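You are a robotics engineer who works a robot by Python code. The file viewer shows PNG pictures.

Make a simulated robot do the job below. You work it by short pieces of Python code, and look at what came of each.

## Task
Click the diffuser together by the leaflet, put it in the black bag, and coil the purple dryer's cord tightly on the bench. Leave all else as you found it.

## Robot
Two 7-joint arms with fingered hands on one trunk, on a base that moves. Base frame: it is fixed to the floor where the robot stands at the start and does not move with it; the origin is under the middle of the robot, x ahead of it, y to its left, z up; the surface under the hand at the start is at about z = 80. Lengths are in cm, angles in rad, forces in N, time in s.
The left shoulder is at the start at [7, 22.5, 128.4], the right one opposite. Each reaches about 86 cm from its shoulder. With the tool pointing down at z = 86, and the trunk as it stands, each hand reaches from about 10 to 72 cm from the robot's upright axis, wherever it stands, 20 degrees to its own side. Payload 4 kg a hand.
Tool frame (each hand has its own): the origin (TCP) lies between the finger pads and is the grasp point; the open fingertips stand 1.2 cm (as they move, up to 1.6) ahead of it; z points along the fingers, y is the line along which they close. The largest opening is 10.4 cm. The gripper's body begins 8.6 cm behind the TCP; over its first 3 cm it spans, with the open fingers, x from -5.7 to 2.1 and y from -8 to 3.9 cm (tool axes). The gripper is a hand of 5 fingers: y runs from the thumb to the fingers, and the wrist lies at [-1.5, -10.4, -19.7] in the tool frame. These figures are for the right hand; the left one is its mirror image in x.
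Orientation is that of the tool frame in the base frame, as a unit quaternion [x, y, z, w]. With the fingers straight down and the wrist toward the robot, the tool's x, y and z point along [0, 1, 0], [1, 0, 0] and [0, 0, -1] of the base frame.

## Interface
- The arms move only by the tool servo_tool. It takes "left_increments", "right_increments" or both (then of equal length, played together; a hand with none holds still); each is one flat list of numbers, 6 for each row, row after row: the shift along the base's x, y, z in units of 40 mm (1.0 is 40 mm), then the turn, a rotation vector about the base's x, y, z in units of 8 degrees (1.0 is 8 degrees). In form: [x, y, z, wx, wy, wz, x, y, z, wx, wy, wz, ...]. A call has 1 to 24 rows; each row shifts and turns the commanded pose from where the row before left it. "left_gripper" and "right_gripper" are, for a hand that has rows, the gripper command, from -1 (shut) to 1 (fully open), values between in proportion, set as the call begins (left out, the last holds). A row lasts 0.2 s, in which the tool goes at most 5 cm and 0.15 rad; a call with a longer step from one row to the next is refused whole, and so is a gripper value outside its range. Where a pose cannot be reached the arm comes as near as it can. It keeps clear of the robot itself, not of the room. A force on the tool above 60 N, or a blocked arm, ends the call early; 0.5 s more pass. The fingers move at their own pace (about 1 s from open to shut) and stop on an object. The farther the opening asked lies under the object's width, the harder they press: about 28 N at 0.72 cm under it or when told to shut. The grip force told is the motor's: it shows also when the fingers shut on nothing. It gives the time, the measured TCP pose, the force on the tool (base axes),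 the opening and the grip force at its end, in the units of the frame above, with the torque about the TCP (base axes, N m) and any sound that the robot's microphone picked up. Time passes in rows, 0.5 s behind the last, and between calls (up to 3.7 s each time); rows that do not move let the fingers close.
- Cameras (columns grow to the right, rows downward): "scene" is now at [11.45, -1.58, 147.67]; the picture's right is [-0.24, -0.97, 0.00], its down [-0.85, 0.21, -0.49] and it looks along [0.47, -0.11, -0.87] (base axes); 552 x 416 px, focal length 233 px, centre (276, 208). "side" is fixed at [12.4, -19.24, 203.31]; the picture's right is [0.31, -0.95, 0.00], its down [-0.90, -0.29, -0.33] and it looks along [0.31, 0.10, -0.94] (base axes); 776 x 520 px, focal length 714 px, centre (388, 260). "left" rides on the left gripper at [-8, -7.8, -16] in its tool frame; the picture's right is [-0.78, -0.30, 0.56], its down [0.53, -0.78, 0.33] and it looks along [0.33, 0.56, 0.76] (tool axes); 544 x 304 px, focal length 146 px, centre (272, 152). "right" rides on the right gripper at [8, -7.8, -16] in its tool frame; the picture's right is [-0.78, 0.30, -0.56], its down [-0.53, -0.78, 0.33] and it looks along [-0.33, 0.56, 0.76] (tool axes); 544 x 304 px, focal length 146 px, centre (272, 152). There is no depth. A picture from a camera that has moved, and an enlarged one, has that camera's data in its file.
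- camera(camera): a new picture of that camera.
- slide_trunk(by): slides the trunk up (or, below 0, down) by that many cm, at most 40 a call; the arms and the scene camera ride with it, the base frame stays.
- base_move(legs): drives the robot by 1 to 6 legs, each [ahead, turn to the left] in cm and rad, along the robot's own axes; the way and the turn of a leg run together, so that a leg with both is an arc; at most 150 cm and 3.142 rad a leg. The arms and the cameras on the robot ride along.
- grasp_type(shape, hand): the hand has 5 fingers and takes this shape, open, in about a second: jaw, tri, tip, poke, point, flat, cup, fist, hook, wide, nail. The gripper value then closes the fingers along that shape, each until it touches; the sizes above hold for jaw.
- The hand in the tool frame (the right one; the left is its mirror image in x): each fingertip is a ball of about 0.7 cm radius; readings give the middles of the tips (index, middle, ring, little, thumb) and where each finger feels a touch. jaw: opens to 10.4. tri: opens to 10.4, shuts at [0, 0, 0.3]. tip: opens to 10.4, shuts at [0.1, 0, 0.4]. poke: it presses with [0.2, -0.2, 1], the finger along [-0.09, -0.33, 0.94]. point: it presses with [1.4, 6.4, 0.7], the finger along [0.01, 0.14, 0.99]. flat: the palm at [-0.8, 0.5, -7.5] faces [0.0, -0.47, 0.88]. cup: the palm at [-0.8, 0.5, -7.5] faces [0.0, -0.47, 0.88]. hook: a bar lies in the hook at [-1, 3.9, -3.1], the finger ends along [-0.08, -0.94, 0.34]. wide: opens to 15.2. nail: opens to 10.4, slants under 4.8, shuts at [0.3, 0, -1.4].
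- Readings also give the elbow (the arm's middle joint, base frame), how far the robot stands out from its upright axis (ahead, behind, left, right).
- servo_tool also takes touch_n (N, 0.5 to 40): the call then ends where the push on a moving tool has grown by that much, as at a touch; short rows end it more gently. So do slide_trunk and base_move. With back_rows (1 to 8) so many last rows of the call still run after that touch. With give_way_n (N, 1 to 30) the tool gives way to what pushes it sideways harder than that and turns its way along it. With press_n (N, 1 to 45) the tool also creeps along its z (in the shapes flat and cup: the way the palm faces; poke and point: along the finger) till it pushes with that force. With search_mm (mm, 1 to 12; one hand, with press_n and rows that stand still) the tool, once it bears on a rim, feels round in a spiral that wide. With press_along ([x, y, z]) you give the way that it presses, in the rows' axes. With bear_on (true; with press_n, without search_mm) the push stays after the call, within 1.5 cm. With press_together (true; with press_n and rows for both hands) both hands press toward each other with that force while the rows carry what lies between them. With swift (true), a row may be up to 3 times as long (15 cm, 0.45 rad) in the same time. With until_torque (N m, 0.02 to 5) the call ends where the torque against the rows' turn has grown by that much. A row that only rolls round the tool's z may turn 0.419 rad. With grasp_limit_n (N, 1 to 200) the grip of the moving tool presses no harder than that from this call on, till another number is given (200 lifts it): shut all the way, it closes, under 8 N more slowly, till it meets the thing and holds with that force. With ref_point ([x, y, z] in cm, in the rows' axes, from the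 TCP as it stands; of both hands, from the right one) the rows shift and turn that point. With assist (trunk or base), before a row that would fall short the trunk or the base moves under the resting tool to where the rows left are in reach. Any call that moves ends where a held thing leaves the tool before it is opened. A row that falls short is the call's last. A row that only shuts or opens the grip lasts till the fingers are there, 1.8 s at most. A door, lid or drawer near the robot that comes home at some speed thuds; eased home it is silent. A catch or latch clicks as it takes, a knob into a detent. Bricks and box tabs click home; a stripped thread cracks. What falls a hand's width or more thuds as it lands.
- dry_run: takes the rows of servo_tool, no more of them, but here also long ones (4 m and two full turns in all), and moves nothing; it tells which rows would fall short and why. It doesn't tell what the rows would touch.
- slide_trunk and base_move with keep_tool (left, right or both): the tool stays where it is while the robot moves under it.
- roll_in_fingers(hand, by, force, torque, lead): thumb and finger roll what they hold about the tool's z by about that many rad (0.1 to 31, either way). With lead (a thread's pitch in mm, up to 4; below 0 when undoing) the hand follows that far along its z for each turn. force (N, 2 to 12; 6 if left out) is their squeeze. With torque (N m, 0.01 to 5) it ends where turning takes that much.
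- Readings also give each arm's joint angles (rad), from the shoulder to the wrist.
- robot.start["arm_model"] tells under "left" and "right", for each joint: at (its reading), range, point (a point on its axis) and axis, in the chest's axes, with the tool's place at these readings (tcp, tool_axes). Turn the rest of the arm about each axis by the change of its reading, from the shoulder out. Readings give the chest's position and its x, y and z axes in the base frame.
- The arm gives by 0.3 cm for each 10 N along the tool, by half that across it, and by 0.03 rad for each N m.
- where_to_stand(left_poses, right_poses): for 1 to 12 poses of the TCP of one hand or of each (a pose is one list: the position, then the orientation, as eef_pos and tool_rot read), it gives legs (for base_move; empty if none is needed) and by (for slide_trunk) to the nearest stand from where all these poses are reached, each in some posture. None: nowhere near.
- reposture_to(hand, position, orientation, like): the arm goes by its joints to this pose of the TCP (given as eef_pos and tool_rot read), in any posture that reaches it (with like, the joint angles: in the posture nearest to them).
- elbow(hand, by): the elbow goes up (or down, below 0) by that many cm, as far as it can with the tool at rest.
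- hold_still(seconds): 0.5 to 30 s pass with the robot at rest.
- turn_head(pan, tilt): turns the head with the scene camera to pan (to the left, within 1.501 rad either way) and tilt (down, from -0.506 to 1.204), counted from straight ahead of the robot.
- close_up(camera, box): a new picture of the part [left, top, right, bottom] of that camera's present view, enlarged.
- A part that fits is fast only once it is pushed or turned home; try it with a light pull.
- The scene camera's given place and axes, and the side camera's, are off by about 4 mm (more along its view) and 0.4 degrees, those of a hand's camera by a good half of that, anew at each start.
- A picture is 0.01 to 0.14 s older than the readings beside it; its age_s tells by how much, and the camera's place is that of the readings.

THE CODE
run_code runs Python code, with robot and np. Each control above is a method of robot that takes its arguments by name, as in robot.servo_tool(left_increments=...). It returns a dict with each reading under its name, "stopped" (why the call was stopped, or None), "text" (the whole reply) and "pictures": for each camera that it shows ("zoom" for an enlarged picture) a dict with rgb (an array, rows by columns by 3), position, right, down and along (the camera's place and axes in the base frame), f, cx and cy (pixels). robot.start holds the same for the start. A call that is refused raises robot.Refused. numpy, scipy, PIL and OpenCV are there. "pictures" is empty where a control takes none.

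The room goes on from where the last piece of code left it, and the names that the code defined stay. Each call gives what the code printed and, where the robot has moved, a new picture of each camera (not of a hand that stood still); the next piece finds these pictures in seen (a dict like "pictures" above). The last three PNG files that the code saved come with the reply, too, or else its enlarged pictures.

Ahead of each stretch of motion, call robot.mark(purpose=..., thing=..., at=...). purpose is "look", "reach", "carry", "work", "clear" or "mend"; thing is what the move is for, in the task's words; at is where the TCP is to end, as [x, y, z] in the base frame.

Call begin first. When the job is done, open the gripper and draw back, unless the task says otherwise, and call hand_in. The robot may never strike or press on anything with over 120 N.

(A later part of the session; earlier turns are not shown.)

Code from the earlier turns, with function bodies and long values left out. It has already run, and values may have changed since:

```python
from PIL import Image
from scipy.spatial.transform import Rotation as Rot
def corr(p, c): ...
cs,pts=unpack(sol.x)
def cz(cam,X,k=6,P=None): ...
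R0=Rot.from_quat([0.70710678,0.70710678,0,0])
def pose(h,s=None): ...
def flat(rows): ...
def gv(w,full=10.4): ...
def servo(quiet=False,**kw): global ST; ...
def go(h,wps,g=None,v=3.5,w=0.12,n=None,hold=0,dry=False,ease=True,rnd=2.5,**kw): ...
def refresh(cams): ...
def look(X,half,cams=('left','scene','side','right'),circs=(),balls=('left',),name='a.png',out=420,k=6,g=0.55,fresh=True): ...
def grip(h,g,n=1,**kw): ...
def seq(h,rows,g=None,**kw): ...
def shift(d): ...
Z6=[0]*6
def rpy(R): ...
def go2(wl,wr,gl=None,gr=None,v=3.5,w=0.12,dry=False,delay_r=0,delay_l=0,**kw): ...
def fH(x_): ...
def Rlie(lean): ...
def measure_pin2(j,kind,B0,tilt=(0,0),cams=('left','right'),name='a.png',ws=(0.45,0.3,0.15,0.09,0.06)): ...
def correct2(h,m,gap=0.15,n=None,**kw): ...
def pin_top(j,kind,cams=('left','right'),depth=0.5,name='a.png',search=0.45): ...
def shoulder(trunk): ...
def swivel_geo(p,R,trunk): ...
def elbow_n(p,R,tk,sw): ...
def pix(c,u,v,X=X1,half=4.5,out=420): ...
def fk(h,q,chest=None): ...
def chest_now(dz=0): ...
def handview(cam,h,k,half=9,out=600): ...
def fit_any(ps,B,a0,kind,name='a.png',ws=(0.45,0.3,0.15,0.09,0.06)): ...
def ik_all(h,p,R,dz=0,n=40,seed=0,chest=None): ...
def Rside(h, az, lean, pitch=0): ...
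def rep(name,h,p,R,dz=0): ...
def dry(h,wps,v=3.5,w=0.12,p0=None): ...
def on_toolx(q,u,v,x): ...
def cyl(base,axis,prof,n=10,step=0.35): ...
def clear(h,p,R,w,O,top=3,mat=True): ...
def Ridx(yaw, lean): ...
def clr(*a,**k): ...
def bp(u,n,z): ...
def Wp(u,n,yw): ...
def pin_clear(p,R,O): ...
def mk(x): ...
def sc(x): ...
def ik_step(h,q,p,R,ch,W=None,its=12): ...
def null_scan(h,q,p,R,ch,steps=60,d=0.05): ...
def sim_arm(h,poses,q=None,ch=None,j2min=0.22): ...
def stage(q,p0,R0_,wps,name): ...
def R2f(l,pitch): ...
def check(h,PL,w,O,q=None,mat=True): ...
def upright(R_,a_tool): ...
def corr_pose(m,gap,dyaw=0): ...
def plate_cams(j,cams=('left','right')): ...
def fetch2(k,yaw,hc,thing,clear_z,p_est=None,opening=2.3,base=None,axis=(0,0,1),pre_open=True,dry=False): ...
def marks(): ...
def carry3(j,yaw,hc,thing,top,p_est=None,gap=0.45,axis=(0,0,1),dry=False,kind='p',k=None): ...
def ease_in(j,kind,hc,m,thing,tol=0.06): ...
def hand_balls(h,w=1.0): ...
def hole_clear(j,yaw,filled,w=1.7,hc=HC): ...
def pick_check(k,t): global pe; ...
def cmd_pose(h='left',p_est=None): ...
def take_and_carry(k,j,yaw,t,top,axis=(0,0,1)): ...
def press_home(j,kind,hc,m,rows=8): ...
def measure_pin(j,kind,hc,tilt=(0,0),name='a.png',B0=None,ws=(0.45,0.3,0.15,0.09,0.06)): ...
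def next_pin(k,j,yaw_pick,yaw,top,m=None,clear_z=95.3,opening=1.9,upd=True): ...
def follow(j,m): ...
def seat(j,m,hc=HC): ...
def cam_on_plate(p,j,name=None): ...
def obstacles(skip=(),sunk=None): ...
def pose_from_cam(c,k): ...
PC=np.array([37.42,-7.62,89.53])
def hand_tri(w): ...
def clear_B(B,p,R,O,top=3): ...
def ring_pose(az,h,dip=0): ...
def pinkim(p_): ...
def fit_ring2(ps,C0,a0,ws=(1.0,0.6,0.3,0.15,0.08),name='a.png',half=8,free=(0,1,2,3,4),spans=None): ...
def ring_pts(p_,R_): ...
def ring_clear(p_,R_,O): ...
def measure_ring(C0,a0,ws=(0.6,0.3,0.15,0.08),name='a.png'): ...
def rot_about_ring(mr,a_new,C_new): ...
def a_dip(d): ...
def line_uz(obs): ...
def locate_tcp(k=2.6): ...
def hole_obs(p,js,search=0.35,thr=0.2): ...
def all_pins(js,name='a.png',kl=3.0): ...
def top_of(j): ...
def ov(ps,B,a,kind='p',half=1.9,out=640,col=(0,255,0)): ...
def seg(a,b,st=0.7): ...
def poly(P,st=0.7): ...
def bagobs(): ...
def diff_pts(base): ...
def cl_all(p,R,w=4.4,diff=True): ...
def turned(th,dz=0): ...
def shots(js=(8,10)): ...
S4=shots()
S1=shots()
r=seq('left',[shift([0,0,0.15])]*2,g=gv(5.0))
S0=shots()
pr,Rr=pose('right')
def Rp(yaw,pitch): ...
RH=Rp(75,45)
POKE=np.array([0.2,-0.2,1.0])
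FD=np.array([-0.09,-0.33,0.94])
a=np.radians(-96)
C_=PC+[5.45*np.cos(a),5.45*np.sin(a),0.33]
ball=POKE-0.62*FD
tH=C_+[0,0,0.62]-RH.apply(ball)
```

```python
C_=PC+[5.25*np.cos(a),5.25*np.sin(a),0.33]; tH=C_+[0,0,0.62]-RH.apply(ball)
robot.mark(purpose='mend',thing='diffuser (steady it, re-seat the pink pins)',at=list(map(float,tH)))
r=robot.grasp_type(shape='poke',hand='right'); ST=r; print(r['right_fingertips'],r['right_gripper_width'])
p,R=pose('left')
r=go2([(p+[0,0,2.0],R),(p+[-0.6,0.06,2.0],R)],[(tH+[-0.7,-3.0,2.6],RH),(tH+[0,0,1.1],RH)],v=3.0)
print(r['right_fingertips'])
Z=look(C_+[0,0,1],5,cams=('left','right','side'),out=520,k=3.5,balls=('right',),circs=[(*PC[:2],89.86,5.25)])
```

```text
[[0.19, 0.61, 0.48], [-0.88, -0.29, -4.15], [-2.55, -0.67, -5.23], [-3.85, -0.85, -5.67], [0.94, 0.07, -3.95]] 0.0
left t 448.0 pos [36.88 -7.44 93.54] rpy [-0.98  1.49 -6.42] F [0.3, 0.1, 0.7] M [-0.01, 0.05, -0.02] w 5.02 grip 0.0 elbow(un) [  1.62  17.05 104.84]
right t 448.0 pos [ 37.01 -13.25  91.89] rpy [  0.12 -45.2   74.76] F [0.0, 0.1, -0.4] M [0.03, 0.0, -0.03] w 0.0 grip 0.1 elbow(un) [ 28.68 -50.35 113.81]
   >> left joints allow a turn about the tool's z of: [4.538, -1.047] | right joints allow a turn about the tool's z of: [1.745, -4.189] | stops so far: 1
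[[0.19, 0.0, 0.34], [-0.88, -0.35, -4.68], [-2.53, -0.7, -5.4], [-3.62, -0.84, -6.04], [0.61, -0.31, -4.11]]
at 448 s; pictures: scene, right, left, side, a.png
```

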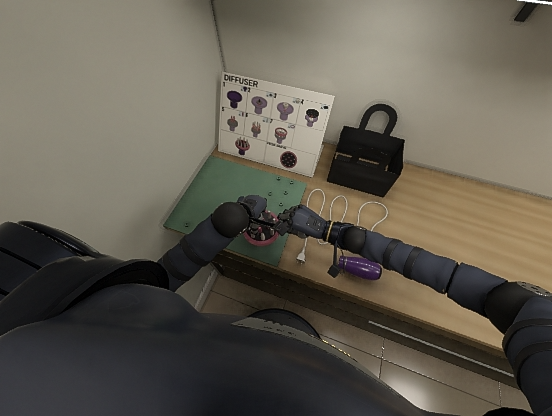

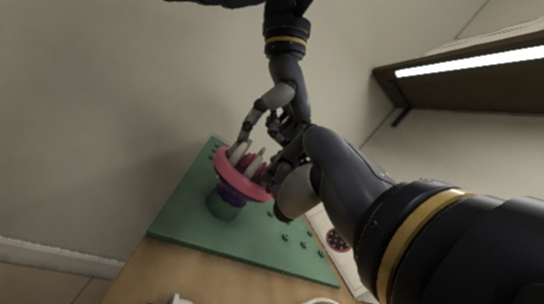

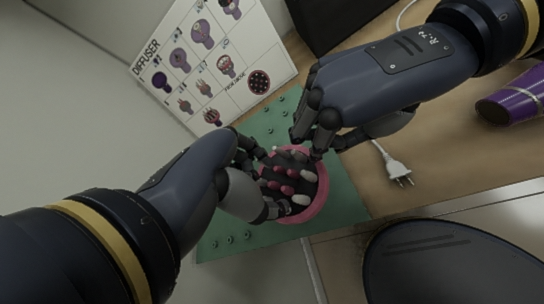

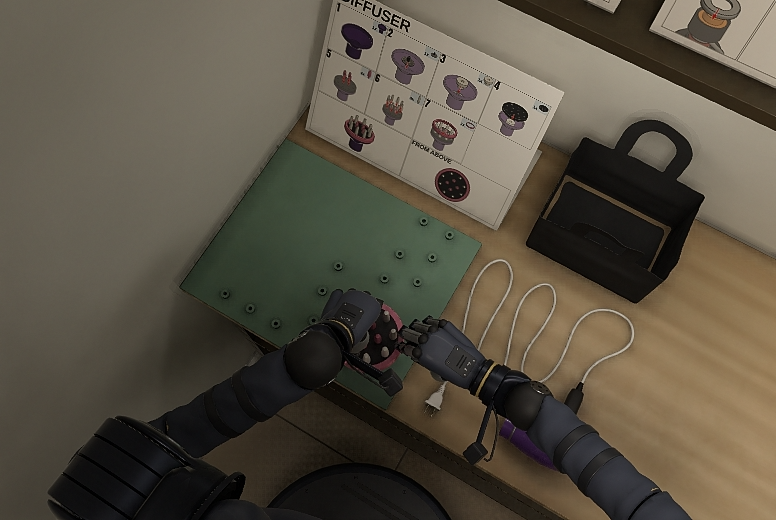

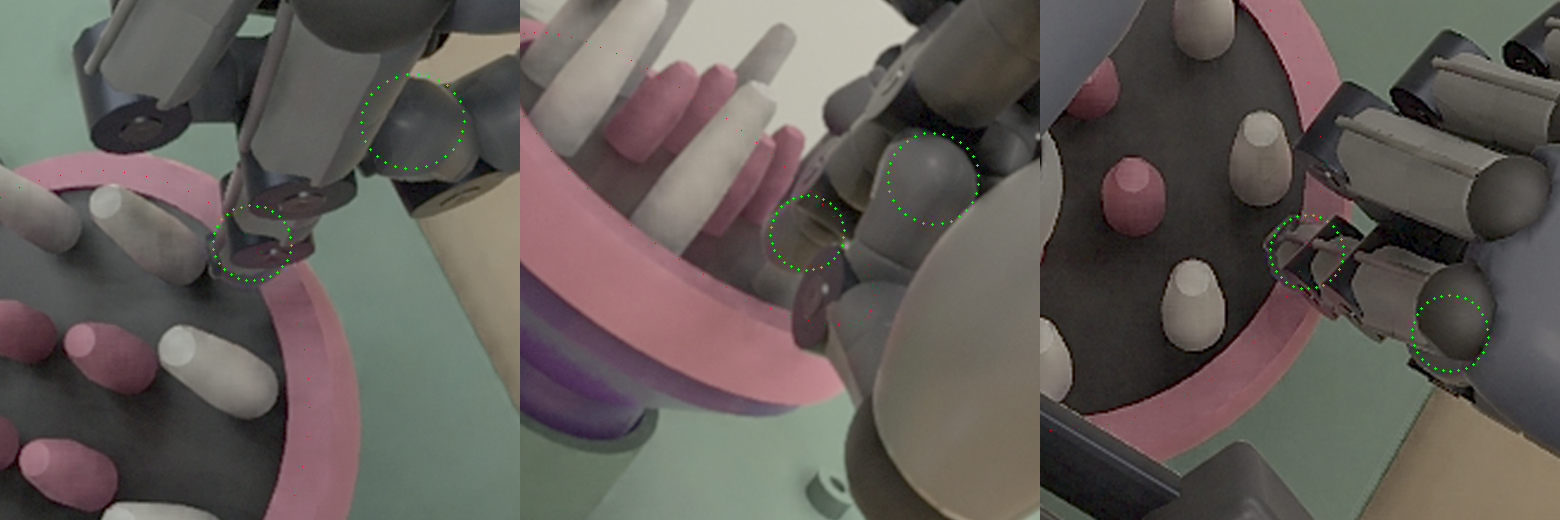

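```python
r=servo(right_increments=flat([shift([0,0,-0.5]),shift([0,0,-0.4]),shift([0,0,-0.3]),shift([0,0,-0.25]),shift([0,0,-0.2])]),touch_n=2.5)
r=seq('left',[shift([-0.6,0.02,-0.1]),shift([-0.55,0.02,-0.1]),Z6],g=gv(1.7))
print(r['text'])
pe,Re=locate_tcp()
Z=look(PC+[0,-2,1],6,cams=('left','right','side'),out=520,k=3.0,balls=('right','left'))
```

```text
right t 449.6 pos [ 37.14 -13.19  90.6 ] rpy [  0.12 -45.2   74.76] F [-1.2, -0.7, 0.9] M [0.02, 0.05, -0.03] w 0.0 grip 0.1 elbow(un) [ 28.6  -50.21 113.31]
   >> right_touch: [[0.21, -0.4, 0.66], -, -, -, -] | right joints allow a turn about the tool's z of: [1.745, -4.189] | stops so far: 1 | stopped in row 5 (right hand): the force on the tool changed by as much as was asked; the commanded pose now lies on the row's line, as far along as the tool got
   STOPPED: stopped in row 5 (right hand): the force on the tool changed by as much as was asked; the commanded pose now lies on the row's line, as far along as the tool got
left t 450.7 pos [35.79 -7.39 93.39] rpy [-0.98  1.49 -6.5 ] F [0.2, 0.3, 0.4] M [-0.02, -0.01, -0.01] w 2.32 grip 1.3 elbow(un) [  1.11  16.93 104.86]
   >> right_touch: [[0.2, -0.35, 0.74], -, -, -, -] | left joints allow a turn about the tool's z of: [4.887, -1.047] | stops so far: 1
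time_s: 450.7
left_eef_pos: [35.79, -7.39, 93.39]
left_tool_rot: [0.746, 0.666, -0.015, -0.004]
left_wrist_force: [0.2, 0.3, 0.4]
left_moment: [-0.02, -0.01, -0.01]
left_gripper_width: 2.32
left_finger_force: 1.3
left_shape: tip
left_fingertips: [[-0.04, 1.67, 0.43], [0.93, -0.4, -4.72], [2.54, -0.8, -5.68], [3.6, -0.74, -6.24], [-0.05, -1.88, 0.27]]
left_joint angles: [-0.232, 0.389, -0.391, 2.288, -0.098, -1.4, 0.658]
left_elbow: [4.8, 16.27, 104.86]
right_eef_pos: [37.15, -13.22, 90.59]
right_tool_rot: [0.122, 0.915, 0.381, 0.05]
right_wrist_force: [-0.4, -1.1, 1.1]
right_moment: [0.01, 0.02, -0.06]
right_gripper_width: 0.0
right_finger_force: 0.0
right_shape: poke
right_fingertips: [[0.21, 0.12, 0.33], [-0.88, -0.35, -4.68], [-2.53, -0.7, -5.4], [-3.62, -0.84, -6.04], [0.61, -0.31, -4.11]]
right_touch: [[0.2, -0.35, 0.74], -, -, -, -]
right_joint angles: [0.789, 0.391, -1.684, 1.351, 0.098, 0.483, 0.674]
right_elbow: [16.81, -55.23, 113.31]
left joints allow a turn about the tool's z of: [4.887, -1.047]
trunk travel left (down, up): [-84.9, 9.1]
robot x, y, heading: [-4.51, -16.52, -0.22]
stands out: [45.9, 27.0, 41.5, 40.3]
chest position: [-4.46, -16.49, 135.49]
chest axes: [[0.9761, -0.2174, -0.0001], [0.2174, 0.9761, -0.0001], [0.0001, 0.0, 1.0]]
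head pan, tilt: [0.351, 1.051]
stops so far: 1
tcp in plate frame [-1.7   0.14  3.71] [-0.23  0.89 -5.95] 285 589
at 451 s; pictures: scene, right, left, side, b.png, a.png
```

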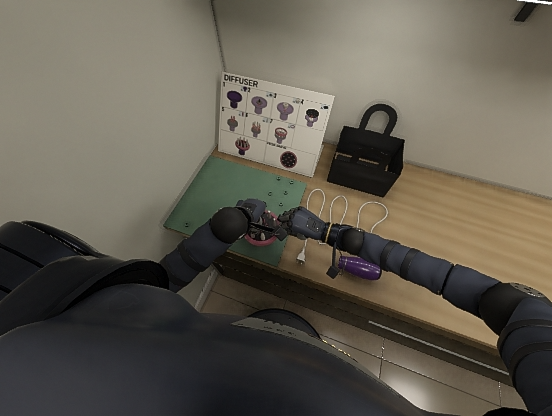

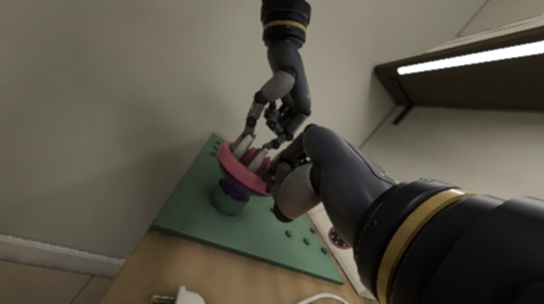

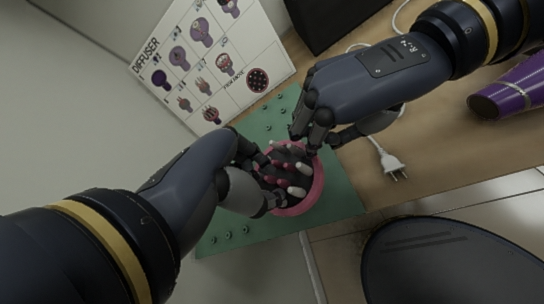

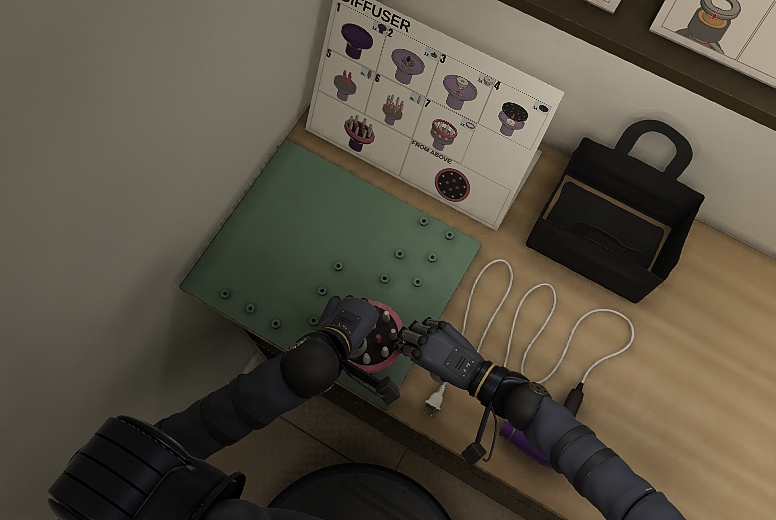

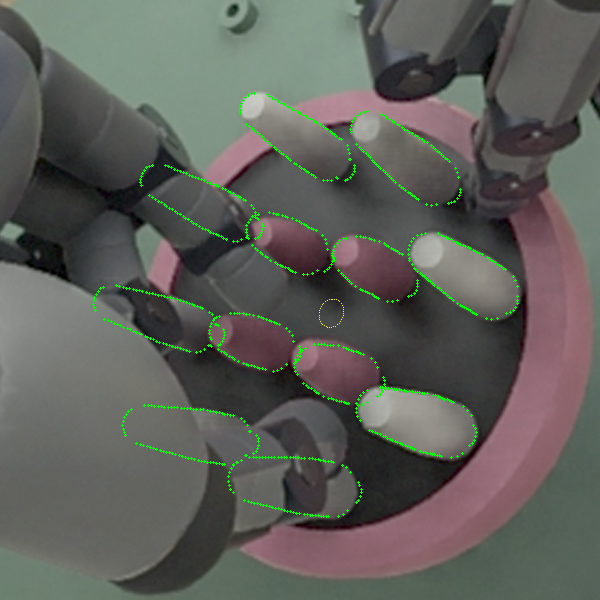

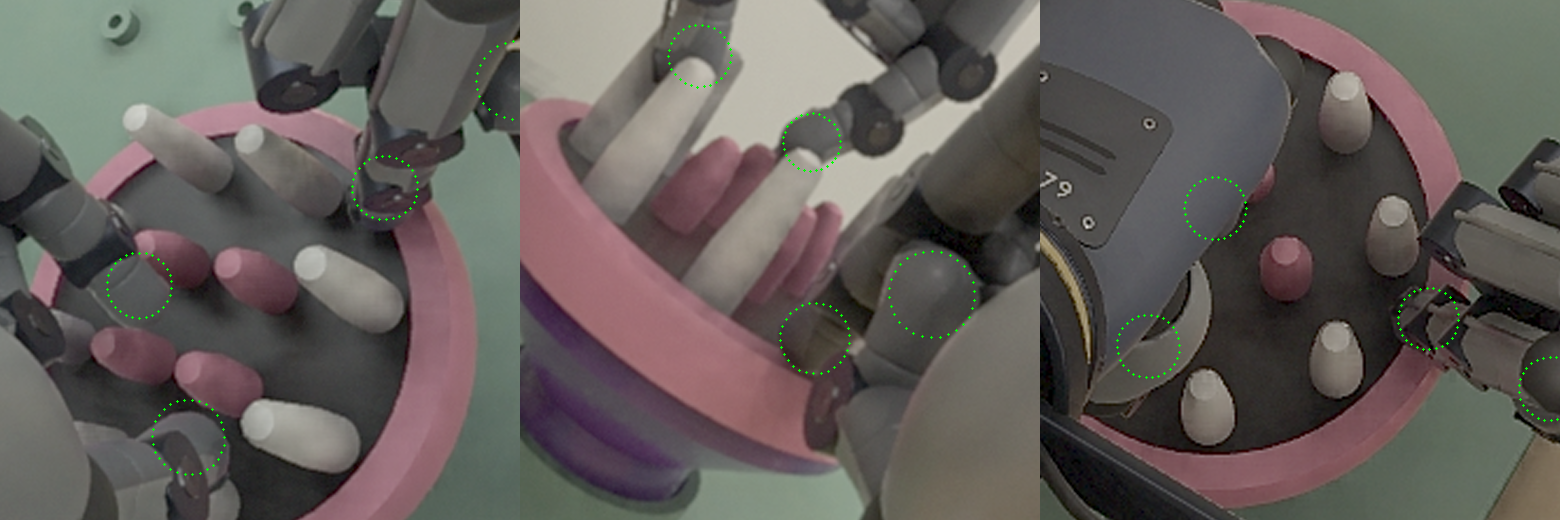

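```python
r=seq('right',[Z6]*4,press_n=3,press_along=[0,0,-1])
pe,Re=locate_tcp(); p,R=pose('left'); H=pts['g10']
t=H+[0.03,0,1.2]-Re.apply([0.0,-0.08,0.42]); d=t-pe; print(d)
if np.abs(d[:2]).max()<0.5:
    robot.mark(purpose='mend',thing='pink pin of the diffuser',at=list(map(float,p+d)))
    r=seq('left',[shift([d[0],d[1],d[2]*0.3]),shift([0,0,d[2]*0.4]),shift([0,0,d[2]*0.3])],touch_n=2.5)
    r=grip('left',-1,n=1,grasp_limit_n=5)
    print(r['left_fingertips'],r['right_wrist_force'])
    pe,Re=locate_tcp()
    S=shots((10,)); Image.fromarray(ov(S[10],H,[0,0,1])).save('a.png')
```

```text
right t 451.9 pos [ 37.13 -13.3   90.65] rpy [  0.12 -45.2   74.76] F [-0.7, -0.1, 3.0] M [0.0, 0.01, 0.03] w 0.0 grip 0.1 elbow(un) [ 28.12 -50.39 113.08]
   >> left_mean force: [0.08, -0.02, 0.1] | right_mean force: [-0.09, -0.24, 1.91] | right_touch: [[0.12, -0.35, 0.66], -, -, -, -] | right joints allow a turn about the tool's z of: [1.745, -4.189] | stops so far: 1
tcp in plate frame [-1.61  0.28  3.57] [-0.7   0.8  -5.86] 318 614
[-0.06 -0.09 -1.96]
left t 453.1 pos [35.58 -7.38 91.29] rpy [-0.98  1.49 -6.42] F [-0.7, -0.2, -0.1] M [0.03, 0.02, 0.0] w 1.72 grip 0.1 elbow(un) [  0.5   17.26 104.95]
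   >> right_touch: [[0.2, -0.2, 0.7], -, -, -, -] | left joints allow a turn about the tool's z of: [4.887, -1.047] | stops so far: 1
left t 454.5 pos [35.62 -7.4  91.31] rpy [-0.97  1.33 -6.42] F [1.3, -0.3, -0.2] M [-0.02, -0.06, 0.04] w 0.99 grip 5.3 elbow(un) [  0.5   17.26 104.95]
   >> left_mean force: [0.83, 0.14, 0.43] | left_touch: [[-0.1, 0.6, 0.55], -, -, -, [-0.04, -0.62, 0.45]] | right_mean force: [-0.11, -0.01, 2.06] | right_touch: [[0.31, -0.54, 0.61], -, -, -, -] | left joints allow a turn about the tool's z of: [4.887, -1.047] | stops so far: 1
[[-0.09, 1.12, 0.44], [0.89, -0.45, -5.18], [2.5, -0.74, -5.98], [3.58, -0.7, -6.6], [-0.08, -1.13, 0.19]] [0.6, 0.9, 3.3]
tcp in plate frame [-1.65  0.26  1.53] [-2.05  1.13 -5.61] 276 516
at 455 s; pictures: scene, left, side, b.png, a.png
```

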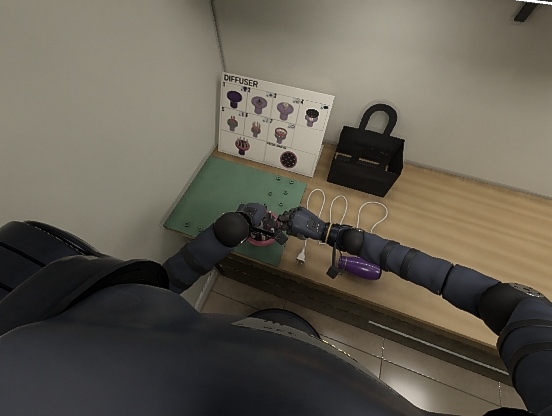

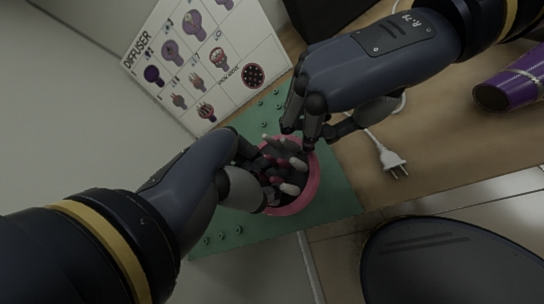

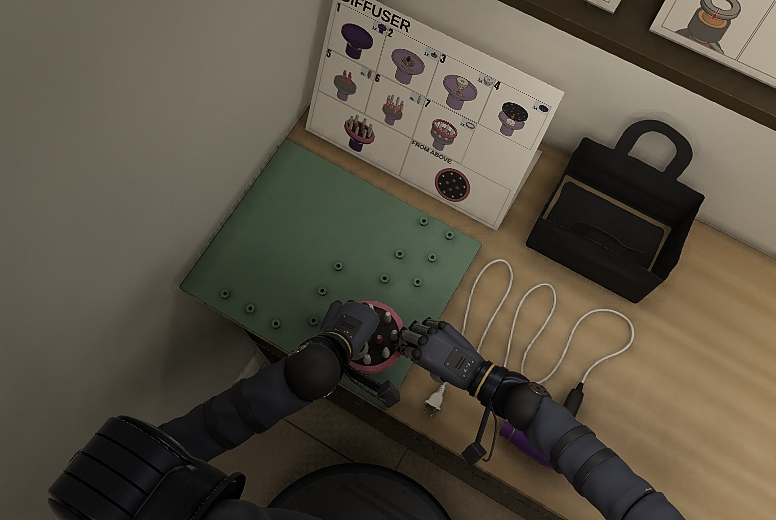

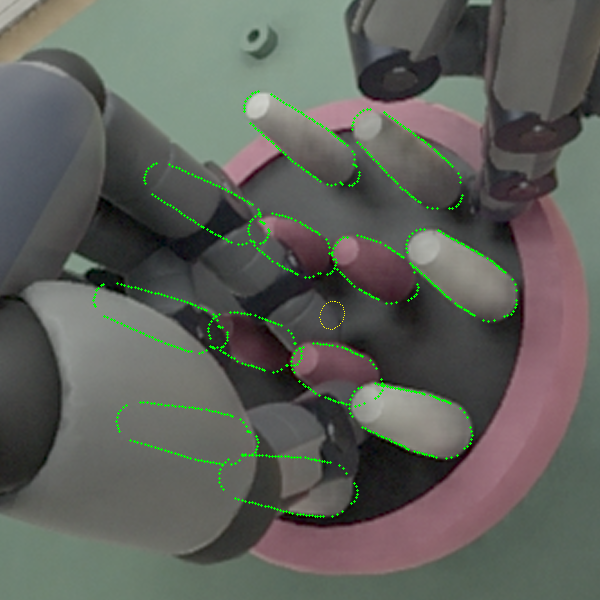

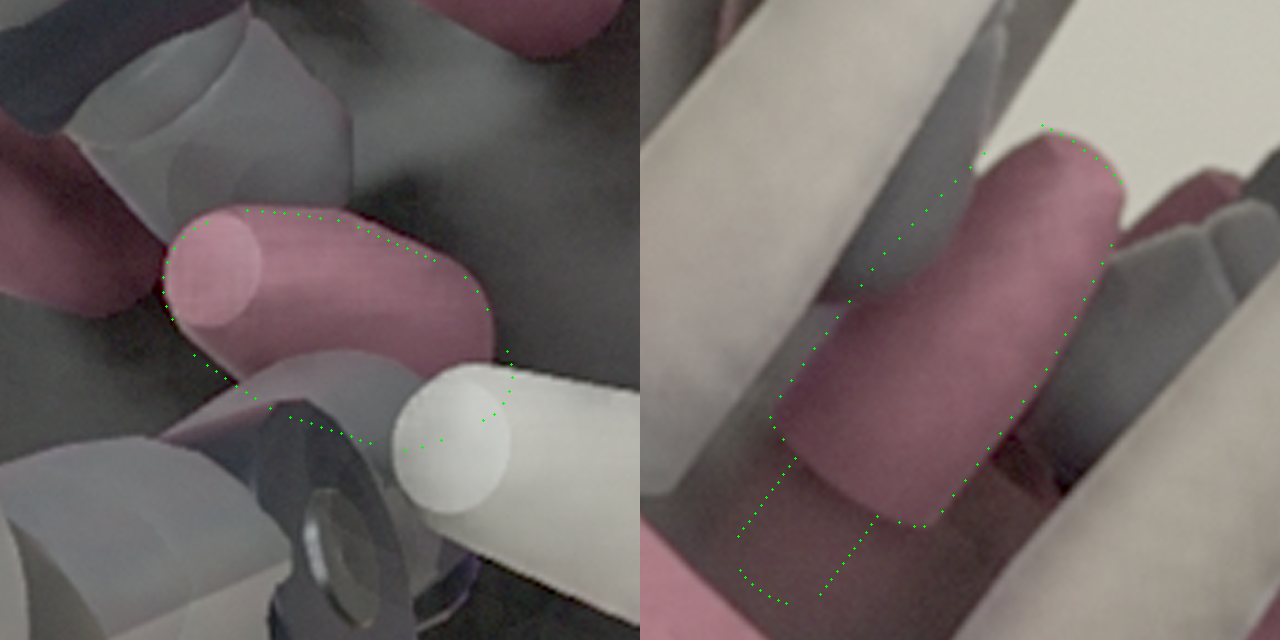

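```python
p,R=pose('left')
robot.mark(purpose='mend',thing='pink pin of the diffuser',at=list(map(float,p+[0,0,1.0])))
r=seq('left',[shift([0.06,0,0.08])]+[shift([0,0,0.12])]*6+[Z6]*2,touch_n=5)
print(r['left_fingertips'],r['right_wrist_force'])
pe,Re=locate_tcp()
S=shots((10,)); Image.fromarray(ov(S[10],H,[0,0,1],half=2.4)).save('a.png')
```

```text
left t 456.8 pos [35.7  -7.5  92.12] rpy [-0.98  1.49 -6.42] F [0.1, 1.1, -1.7] M [0.01, 0.03, 0.02] w 0.94 grip 3.3 elbow(un) [  0.64  17.02 104.83]
   >> left_mean force: [0.15, 0.0, -1.89] | left_touch: [[-0.26, 0.4, 0.51], -, -, -, [-0.15, -0.43, 0.39]] | right_mean force: [-0.15, -1.15, 2.1] | right_touch: [[0.2, -0.26, 0.7], -, -, -, -] | left joints allow a turn about the tool's z of: [4.887, -1.047] | stops so far: 1
[[-0.14, 1.0, 0.44], [0.73, -0.36, -5.58], [2.5, -0.51, -6.36], [3.68, -0.64, -6.88], [0.04, -1.19, 0.15]] [-0.2, -1.0, 1.6]
tcp in plate frame [-1.73  0.37  2.27] [-2.25  0.55 -5.27] 314 560
at 457 s; pictures: scene, left, side, b.png, a.png
```

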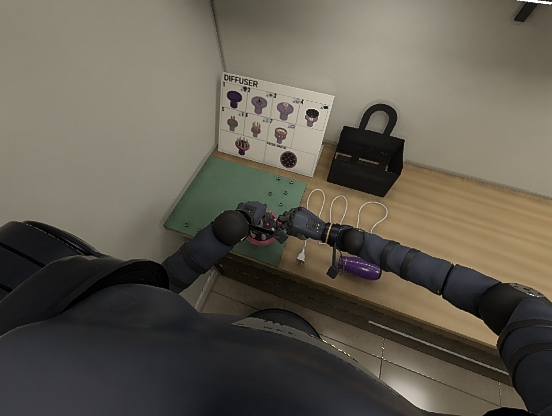

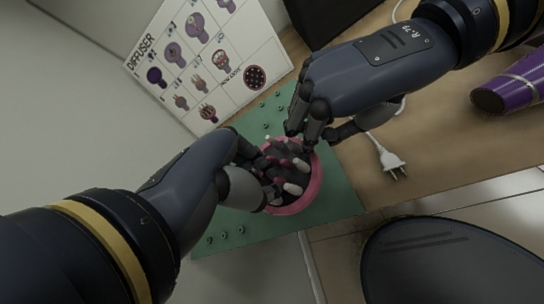

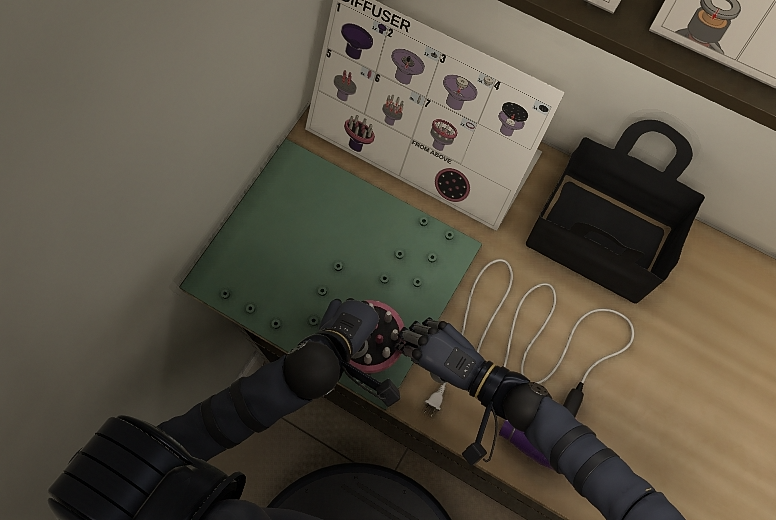

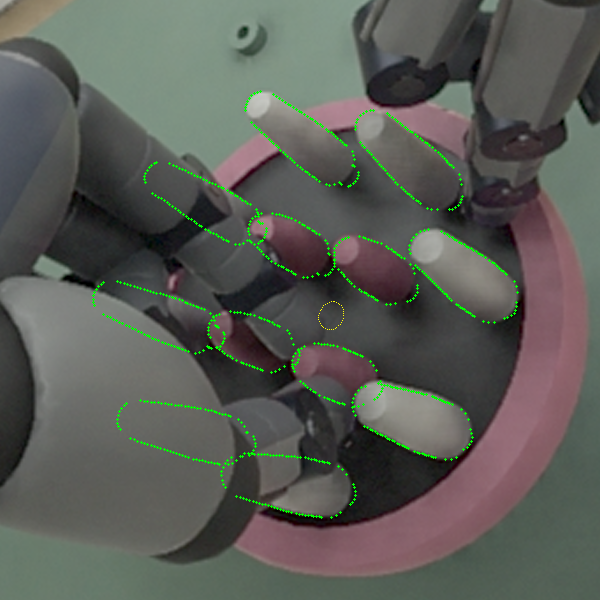

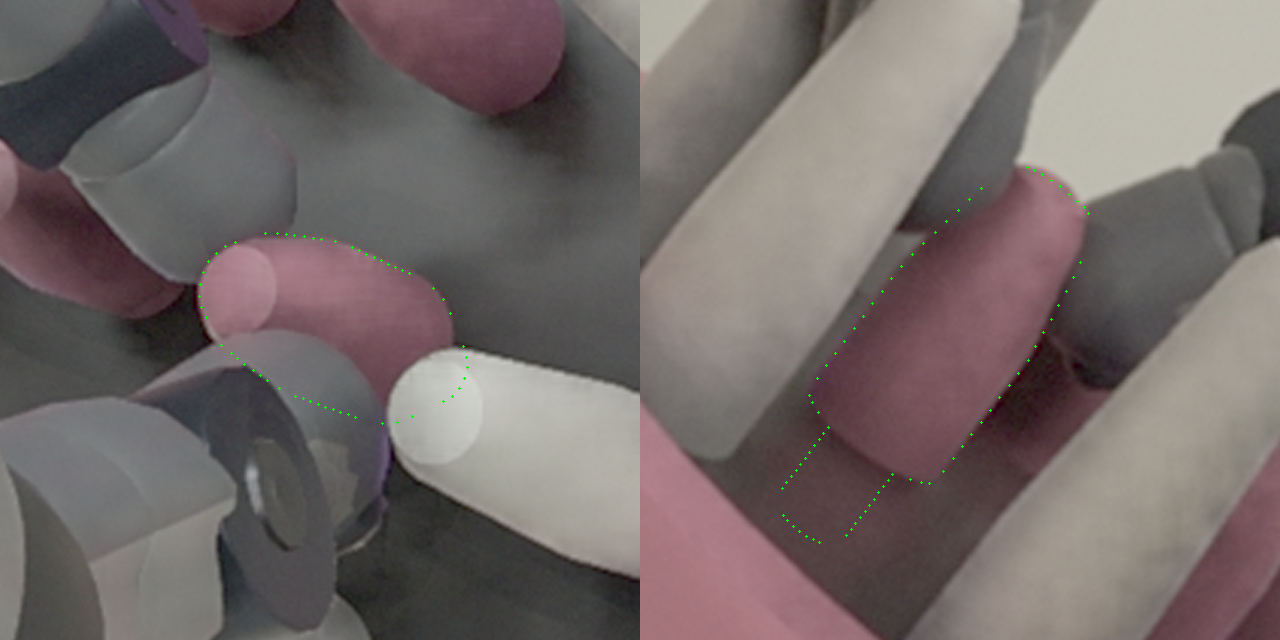

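```python
print([ (j,np.round(pts['g%d'%j]-PC,2)[:2]) for j in range(8)])
r=grip('left',gv(1.7),n=1)
jw=4
W0=shots((jw,3,10))
p,R=pose('left')
robot.mark(purpose='look',thing='white pin of the diffuser (feel for play)',at=list(map(float,p+[-0.08,-0.85,0])))
r=seq('left',[shift([-0.04,-0.35,0])]+[shift([-0.01,-0.1,0])]*6,touch_n=1.0)
W1=shots((jw,3,10))
print(pose('left')[0]-p)
Image.fromarray(np.vstack([ov(S[jw],pts['g%d'%jw],[0,0,1],kind='w',half=3.0,out=640) for S in (W0,W1)])).save('a.png')
```

```text
[(0, array([3.93, 1.17])), (1, array([1.95, 3.6 ])), (2, array([-1.17,  3.93])), (3, array([-3.6 ,  1.95])), (4, array([-3.93, -1.17])), (5, array([-1.95, -3.6 ])), (6, array([ 1.17, -3.93])), (7, array([ 3.6 , -1.95]))]
left t 458.1 pos [35.67 -7.51 92.16] rpy [-0.98  1.49 -6.42] F [0.5, -0.6, 0.7] M [0.03, -0.02, 0.01] w 1.75 grip 0.1 elbow(un) [  0.64  17.02 104.83]
   >> left_mean force: [0.1, 0.27, -0.44] | right_mean force: [-0.02, -0.56, 2.96] | right_touch: [[0.17, -0.15, 0.76], -, -, -, -] | left joints allow a turn about the tool's z of: [4.887, -1.047] | stops so far: 1
left t 460.0 pos [35.65 -8.39 92.13] rpy [-0.98  1.49 -6.5 ] F [1.0, 0.9, 0.7] M [-0.04, -0.01, -0.01] w 1.77 grip 0.1 elbow(un) [  0.95  16.   105.02]
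   >> left_touch: [-, -, -, -, [-0.62, -1.96, 0.09]] | right_touch: [[0.25, -0.43, 0.54], -, -, -, -] | left joints allow a turn about the tool's z of: [4.887, -1.047] | stops so far: 1
[-0.02 -0.88 -0.03]
at 460 s; pictures: scene, left, side, a.png
```

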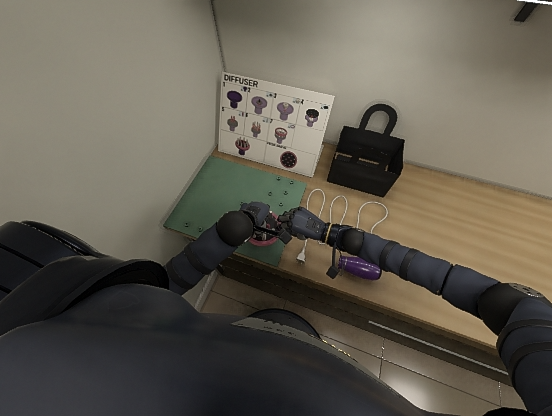

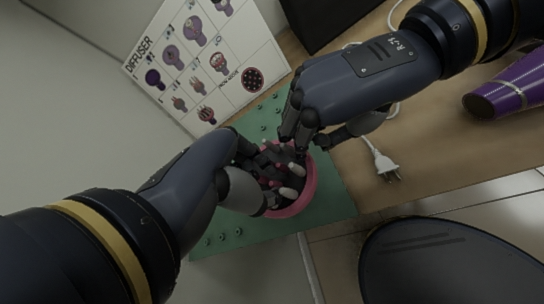

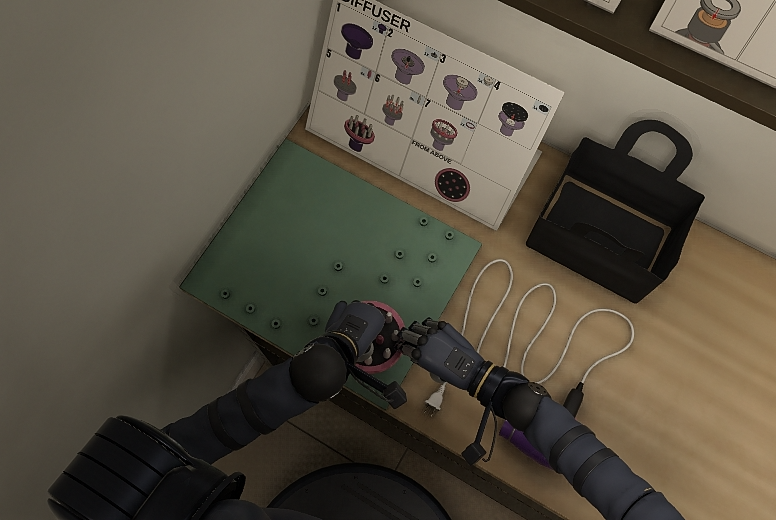

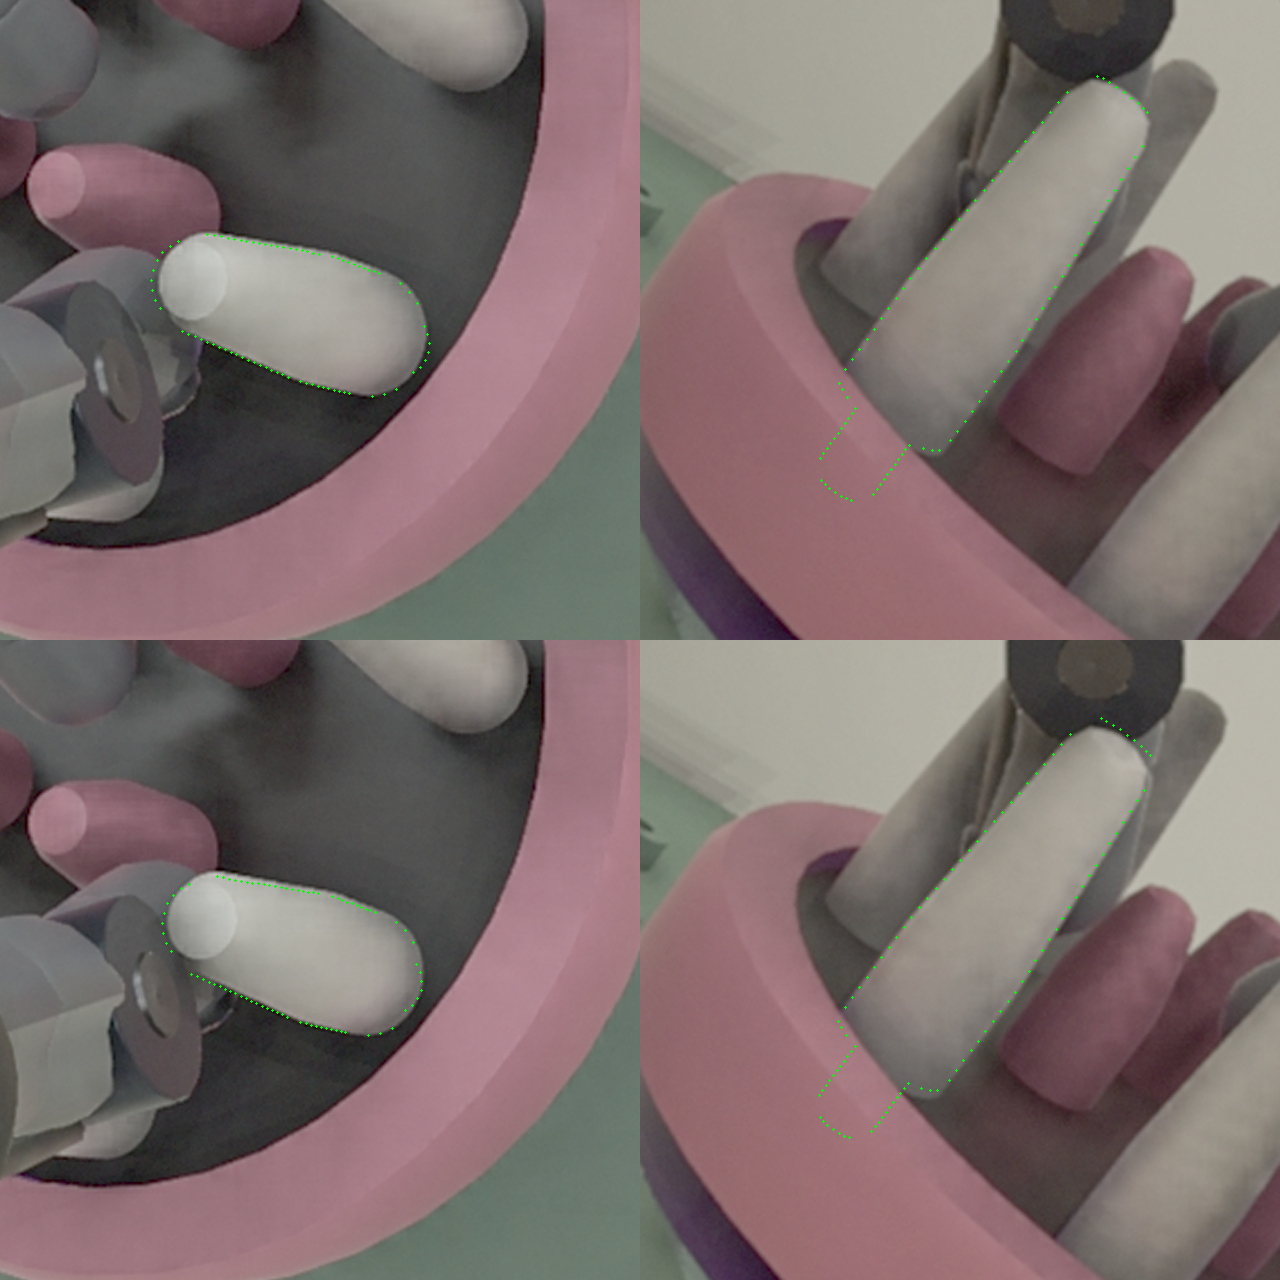

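```python
r=seq('left',[shift([-0.01,-0.1,0])]*3+[Z6]*4,touch_n=1.6)
W2=shots((jw,3,10))
print(pose('left')[0]-p)
Image.fromarray(np.vstack([ov(S[jw],pts['g%d'%jw],[0,0,1],kind='w',half=3.0,out=640) for S in (W0,W2)])).save('a.png')
```

```text
left t 461.9 pos [35.52 -8.65 92.13] rpy [-0.98  1.49 -6.5 ] F [0.8, 0.7, 0.2] M [-0.02, -0.02, -0.02] w 1.91 grip 0.1 elbow(un) [  0.82  15.96 104.81]
   >> left_mean force: [0.4, 0.79, -0.23] | left_touch: [-, -, -, -, [-0.32, -1.97, 1.04]] | right_mean force: [1.09, 1.94, 3.78] | right_touch: [[0.35, -0.76, 0.49], -, -, -, -] | left joints allow a turn about the tool's z of: [4.887, -1.047] | stops so far: 1
[-0.15 -1.14 -0.03]
at 462 s; pictures: scene, side, a.png
```

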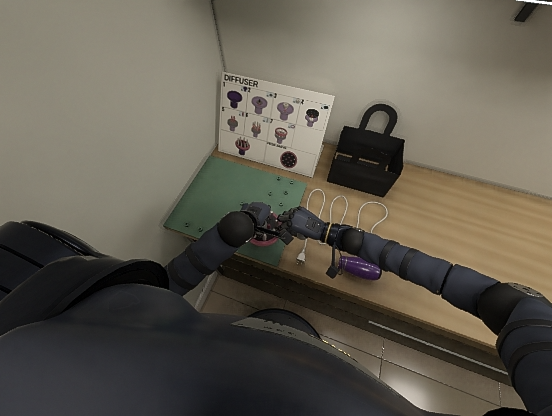

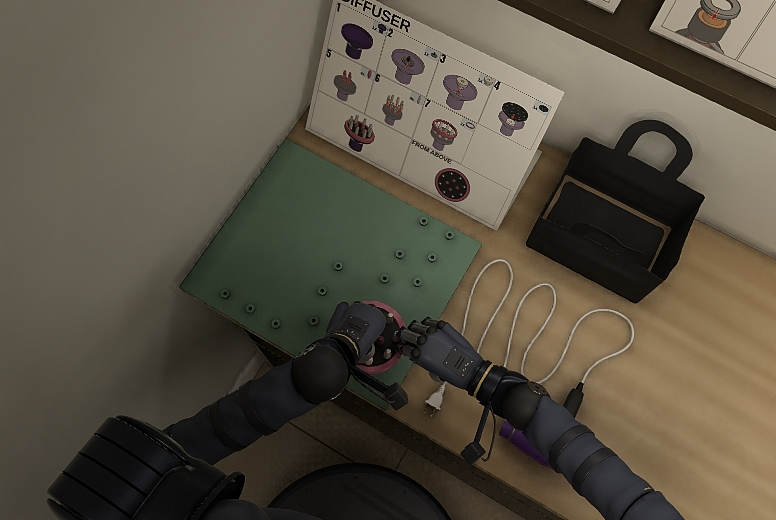

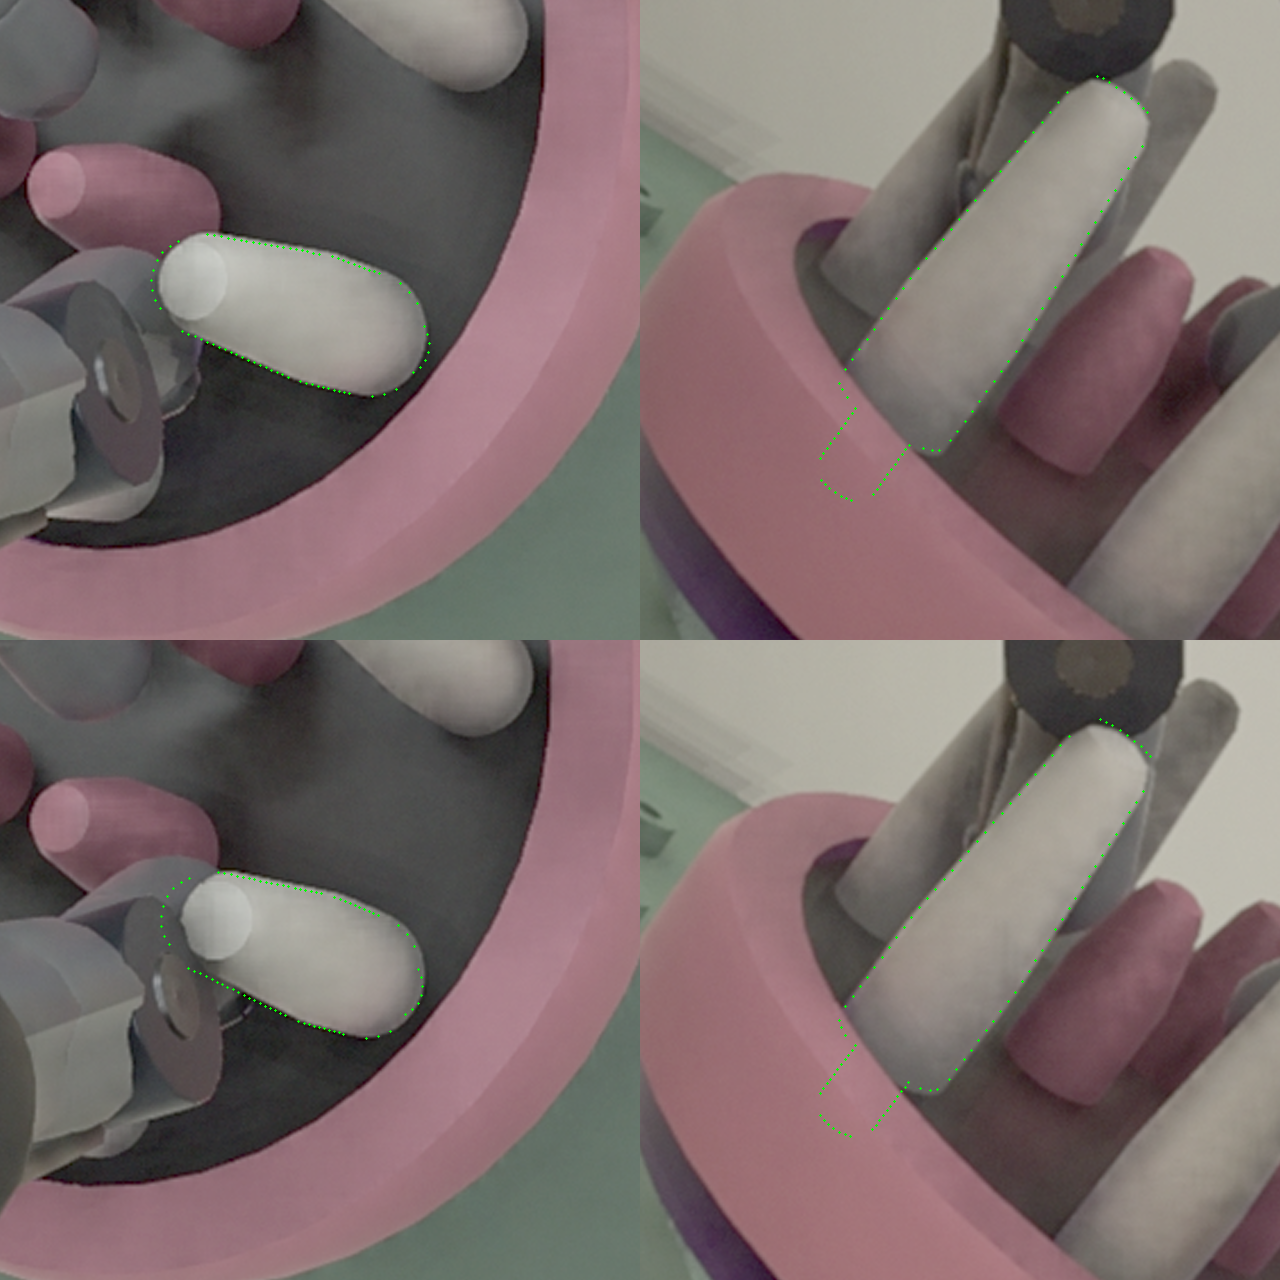

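```python
robot.mark(purpose='mend',thing='pink pin of the diffuser',at=list(map(float,p+[0,0,1.2])))
r=seq('left',[shift([0.08,0.45,0.0]),shift([0.04,0.3,0.5]),shift([0.02,0.1,0.7])])
W3=shots((jw,3,10,8,11,6,5))
Image.fromarray(np.vstack([ov(S[jw],pts['g%d'%jw],[0,0,1],kind='w',half=3.0,out=500) for S in (W0,W2,W3)])).save('a.png')
pe,Re=locate_tcp()
```

```text
left t 463.0 pos [35.7  -7.92 93.29] rpy [-0.98  1.49 -6.5 ] F [-0.5, -0.4, -0.4] M [0.02, -0.01, 0.0] w 1.91 grip 0.1 elbow(un) [  1.03  16.67 104.9 ]
   >> right_touch: [[0.34, -0.82, 0.53], -, -, -, -] | left joints allow a turn about the tool's z of: [4.887, -1.047] | stops so far: 1
tcp in plate frame [-1.53  0.34  3.45] [-4.54  1.7  -4.93] 306 585
at 463 s; pictures: scene, left, side, a.png, b.png
```

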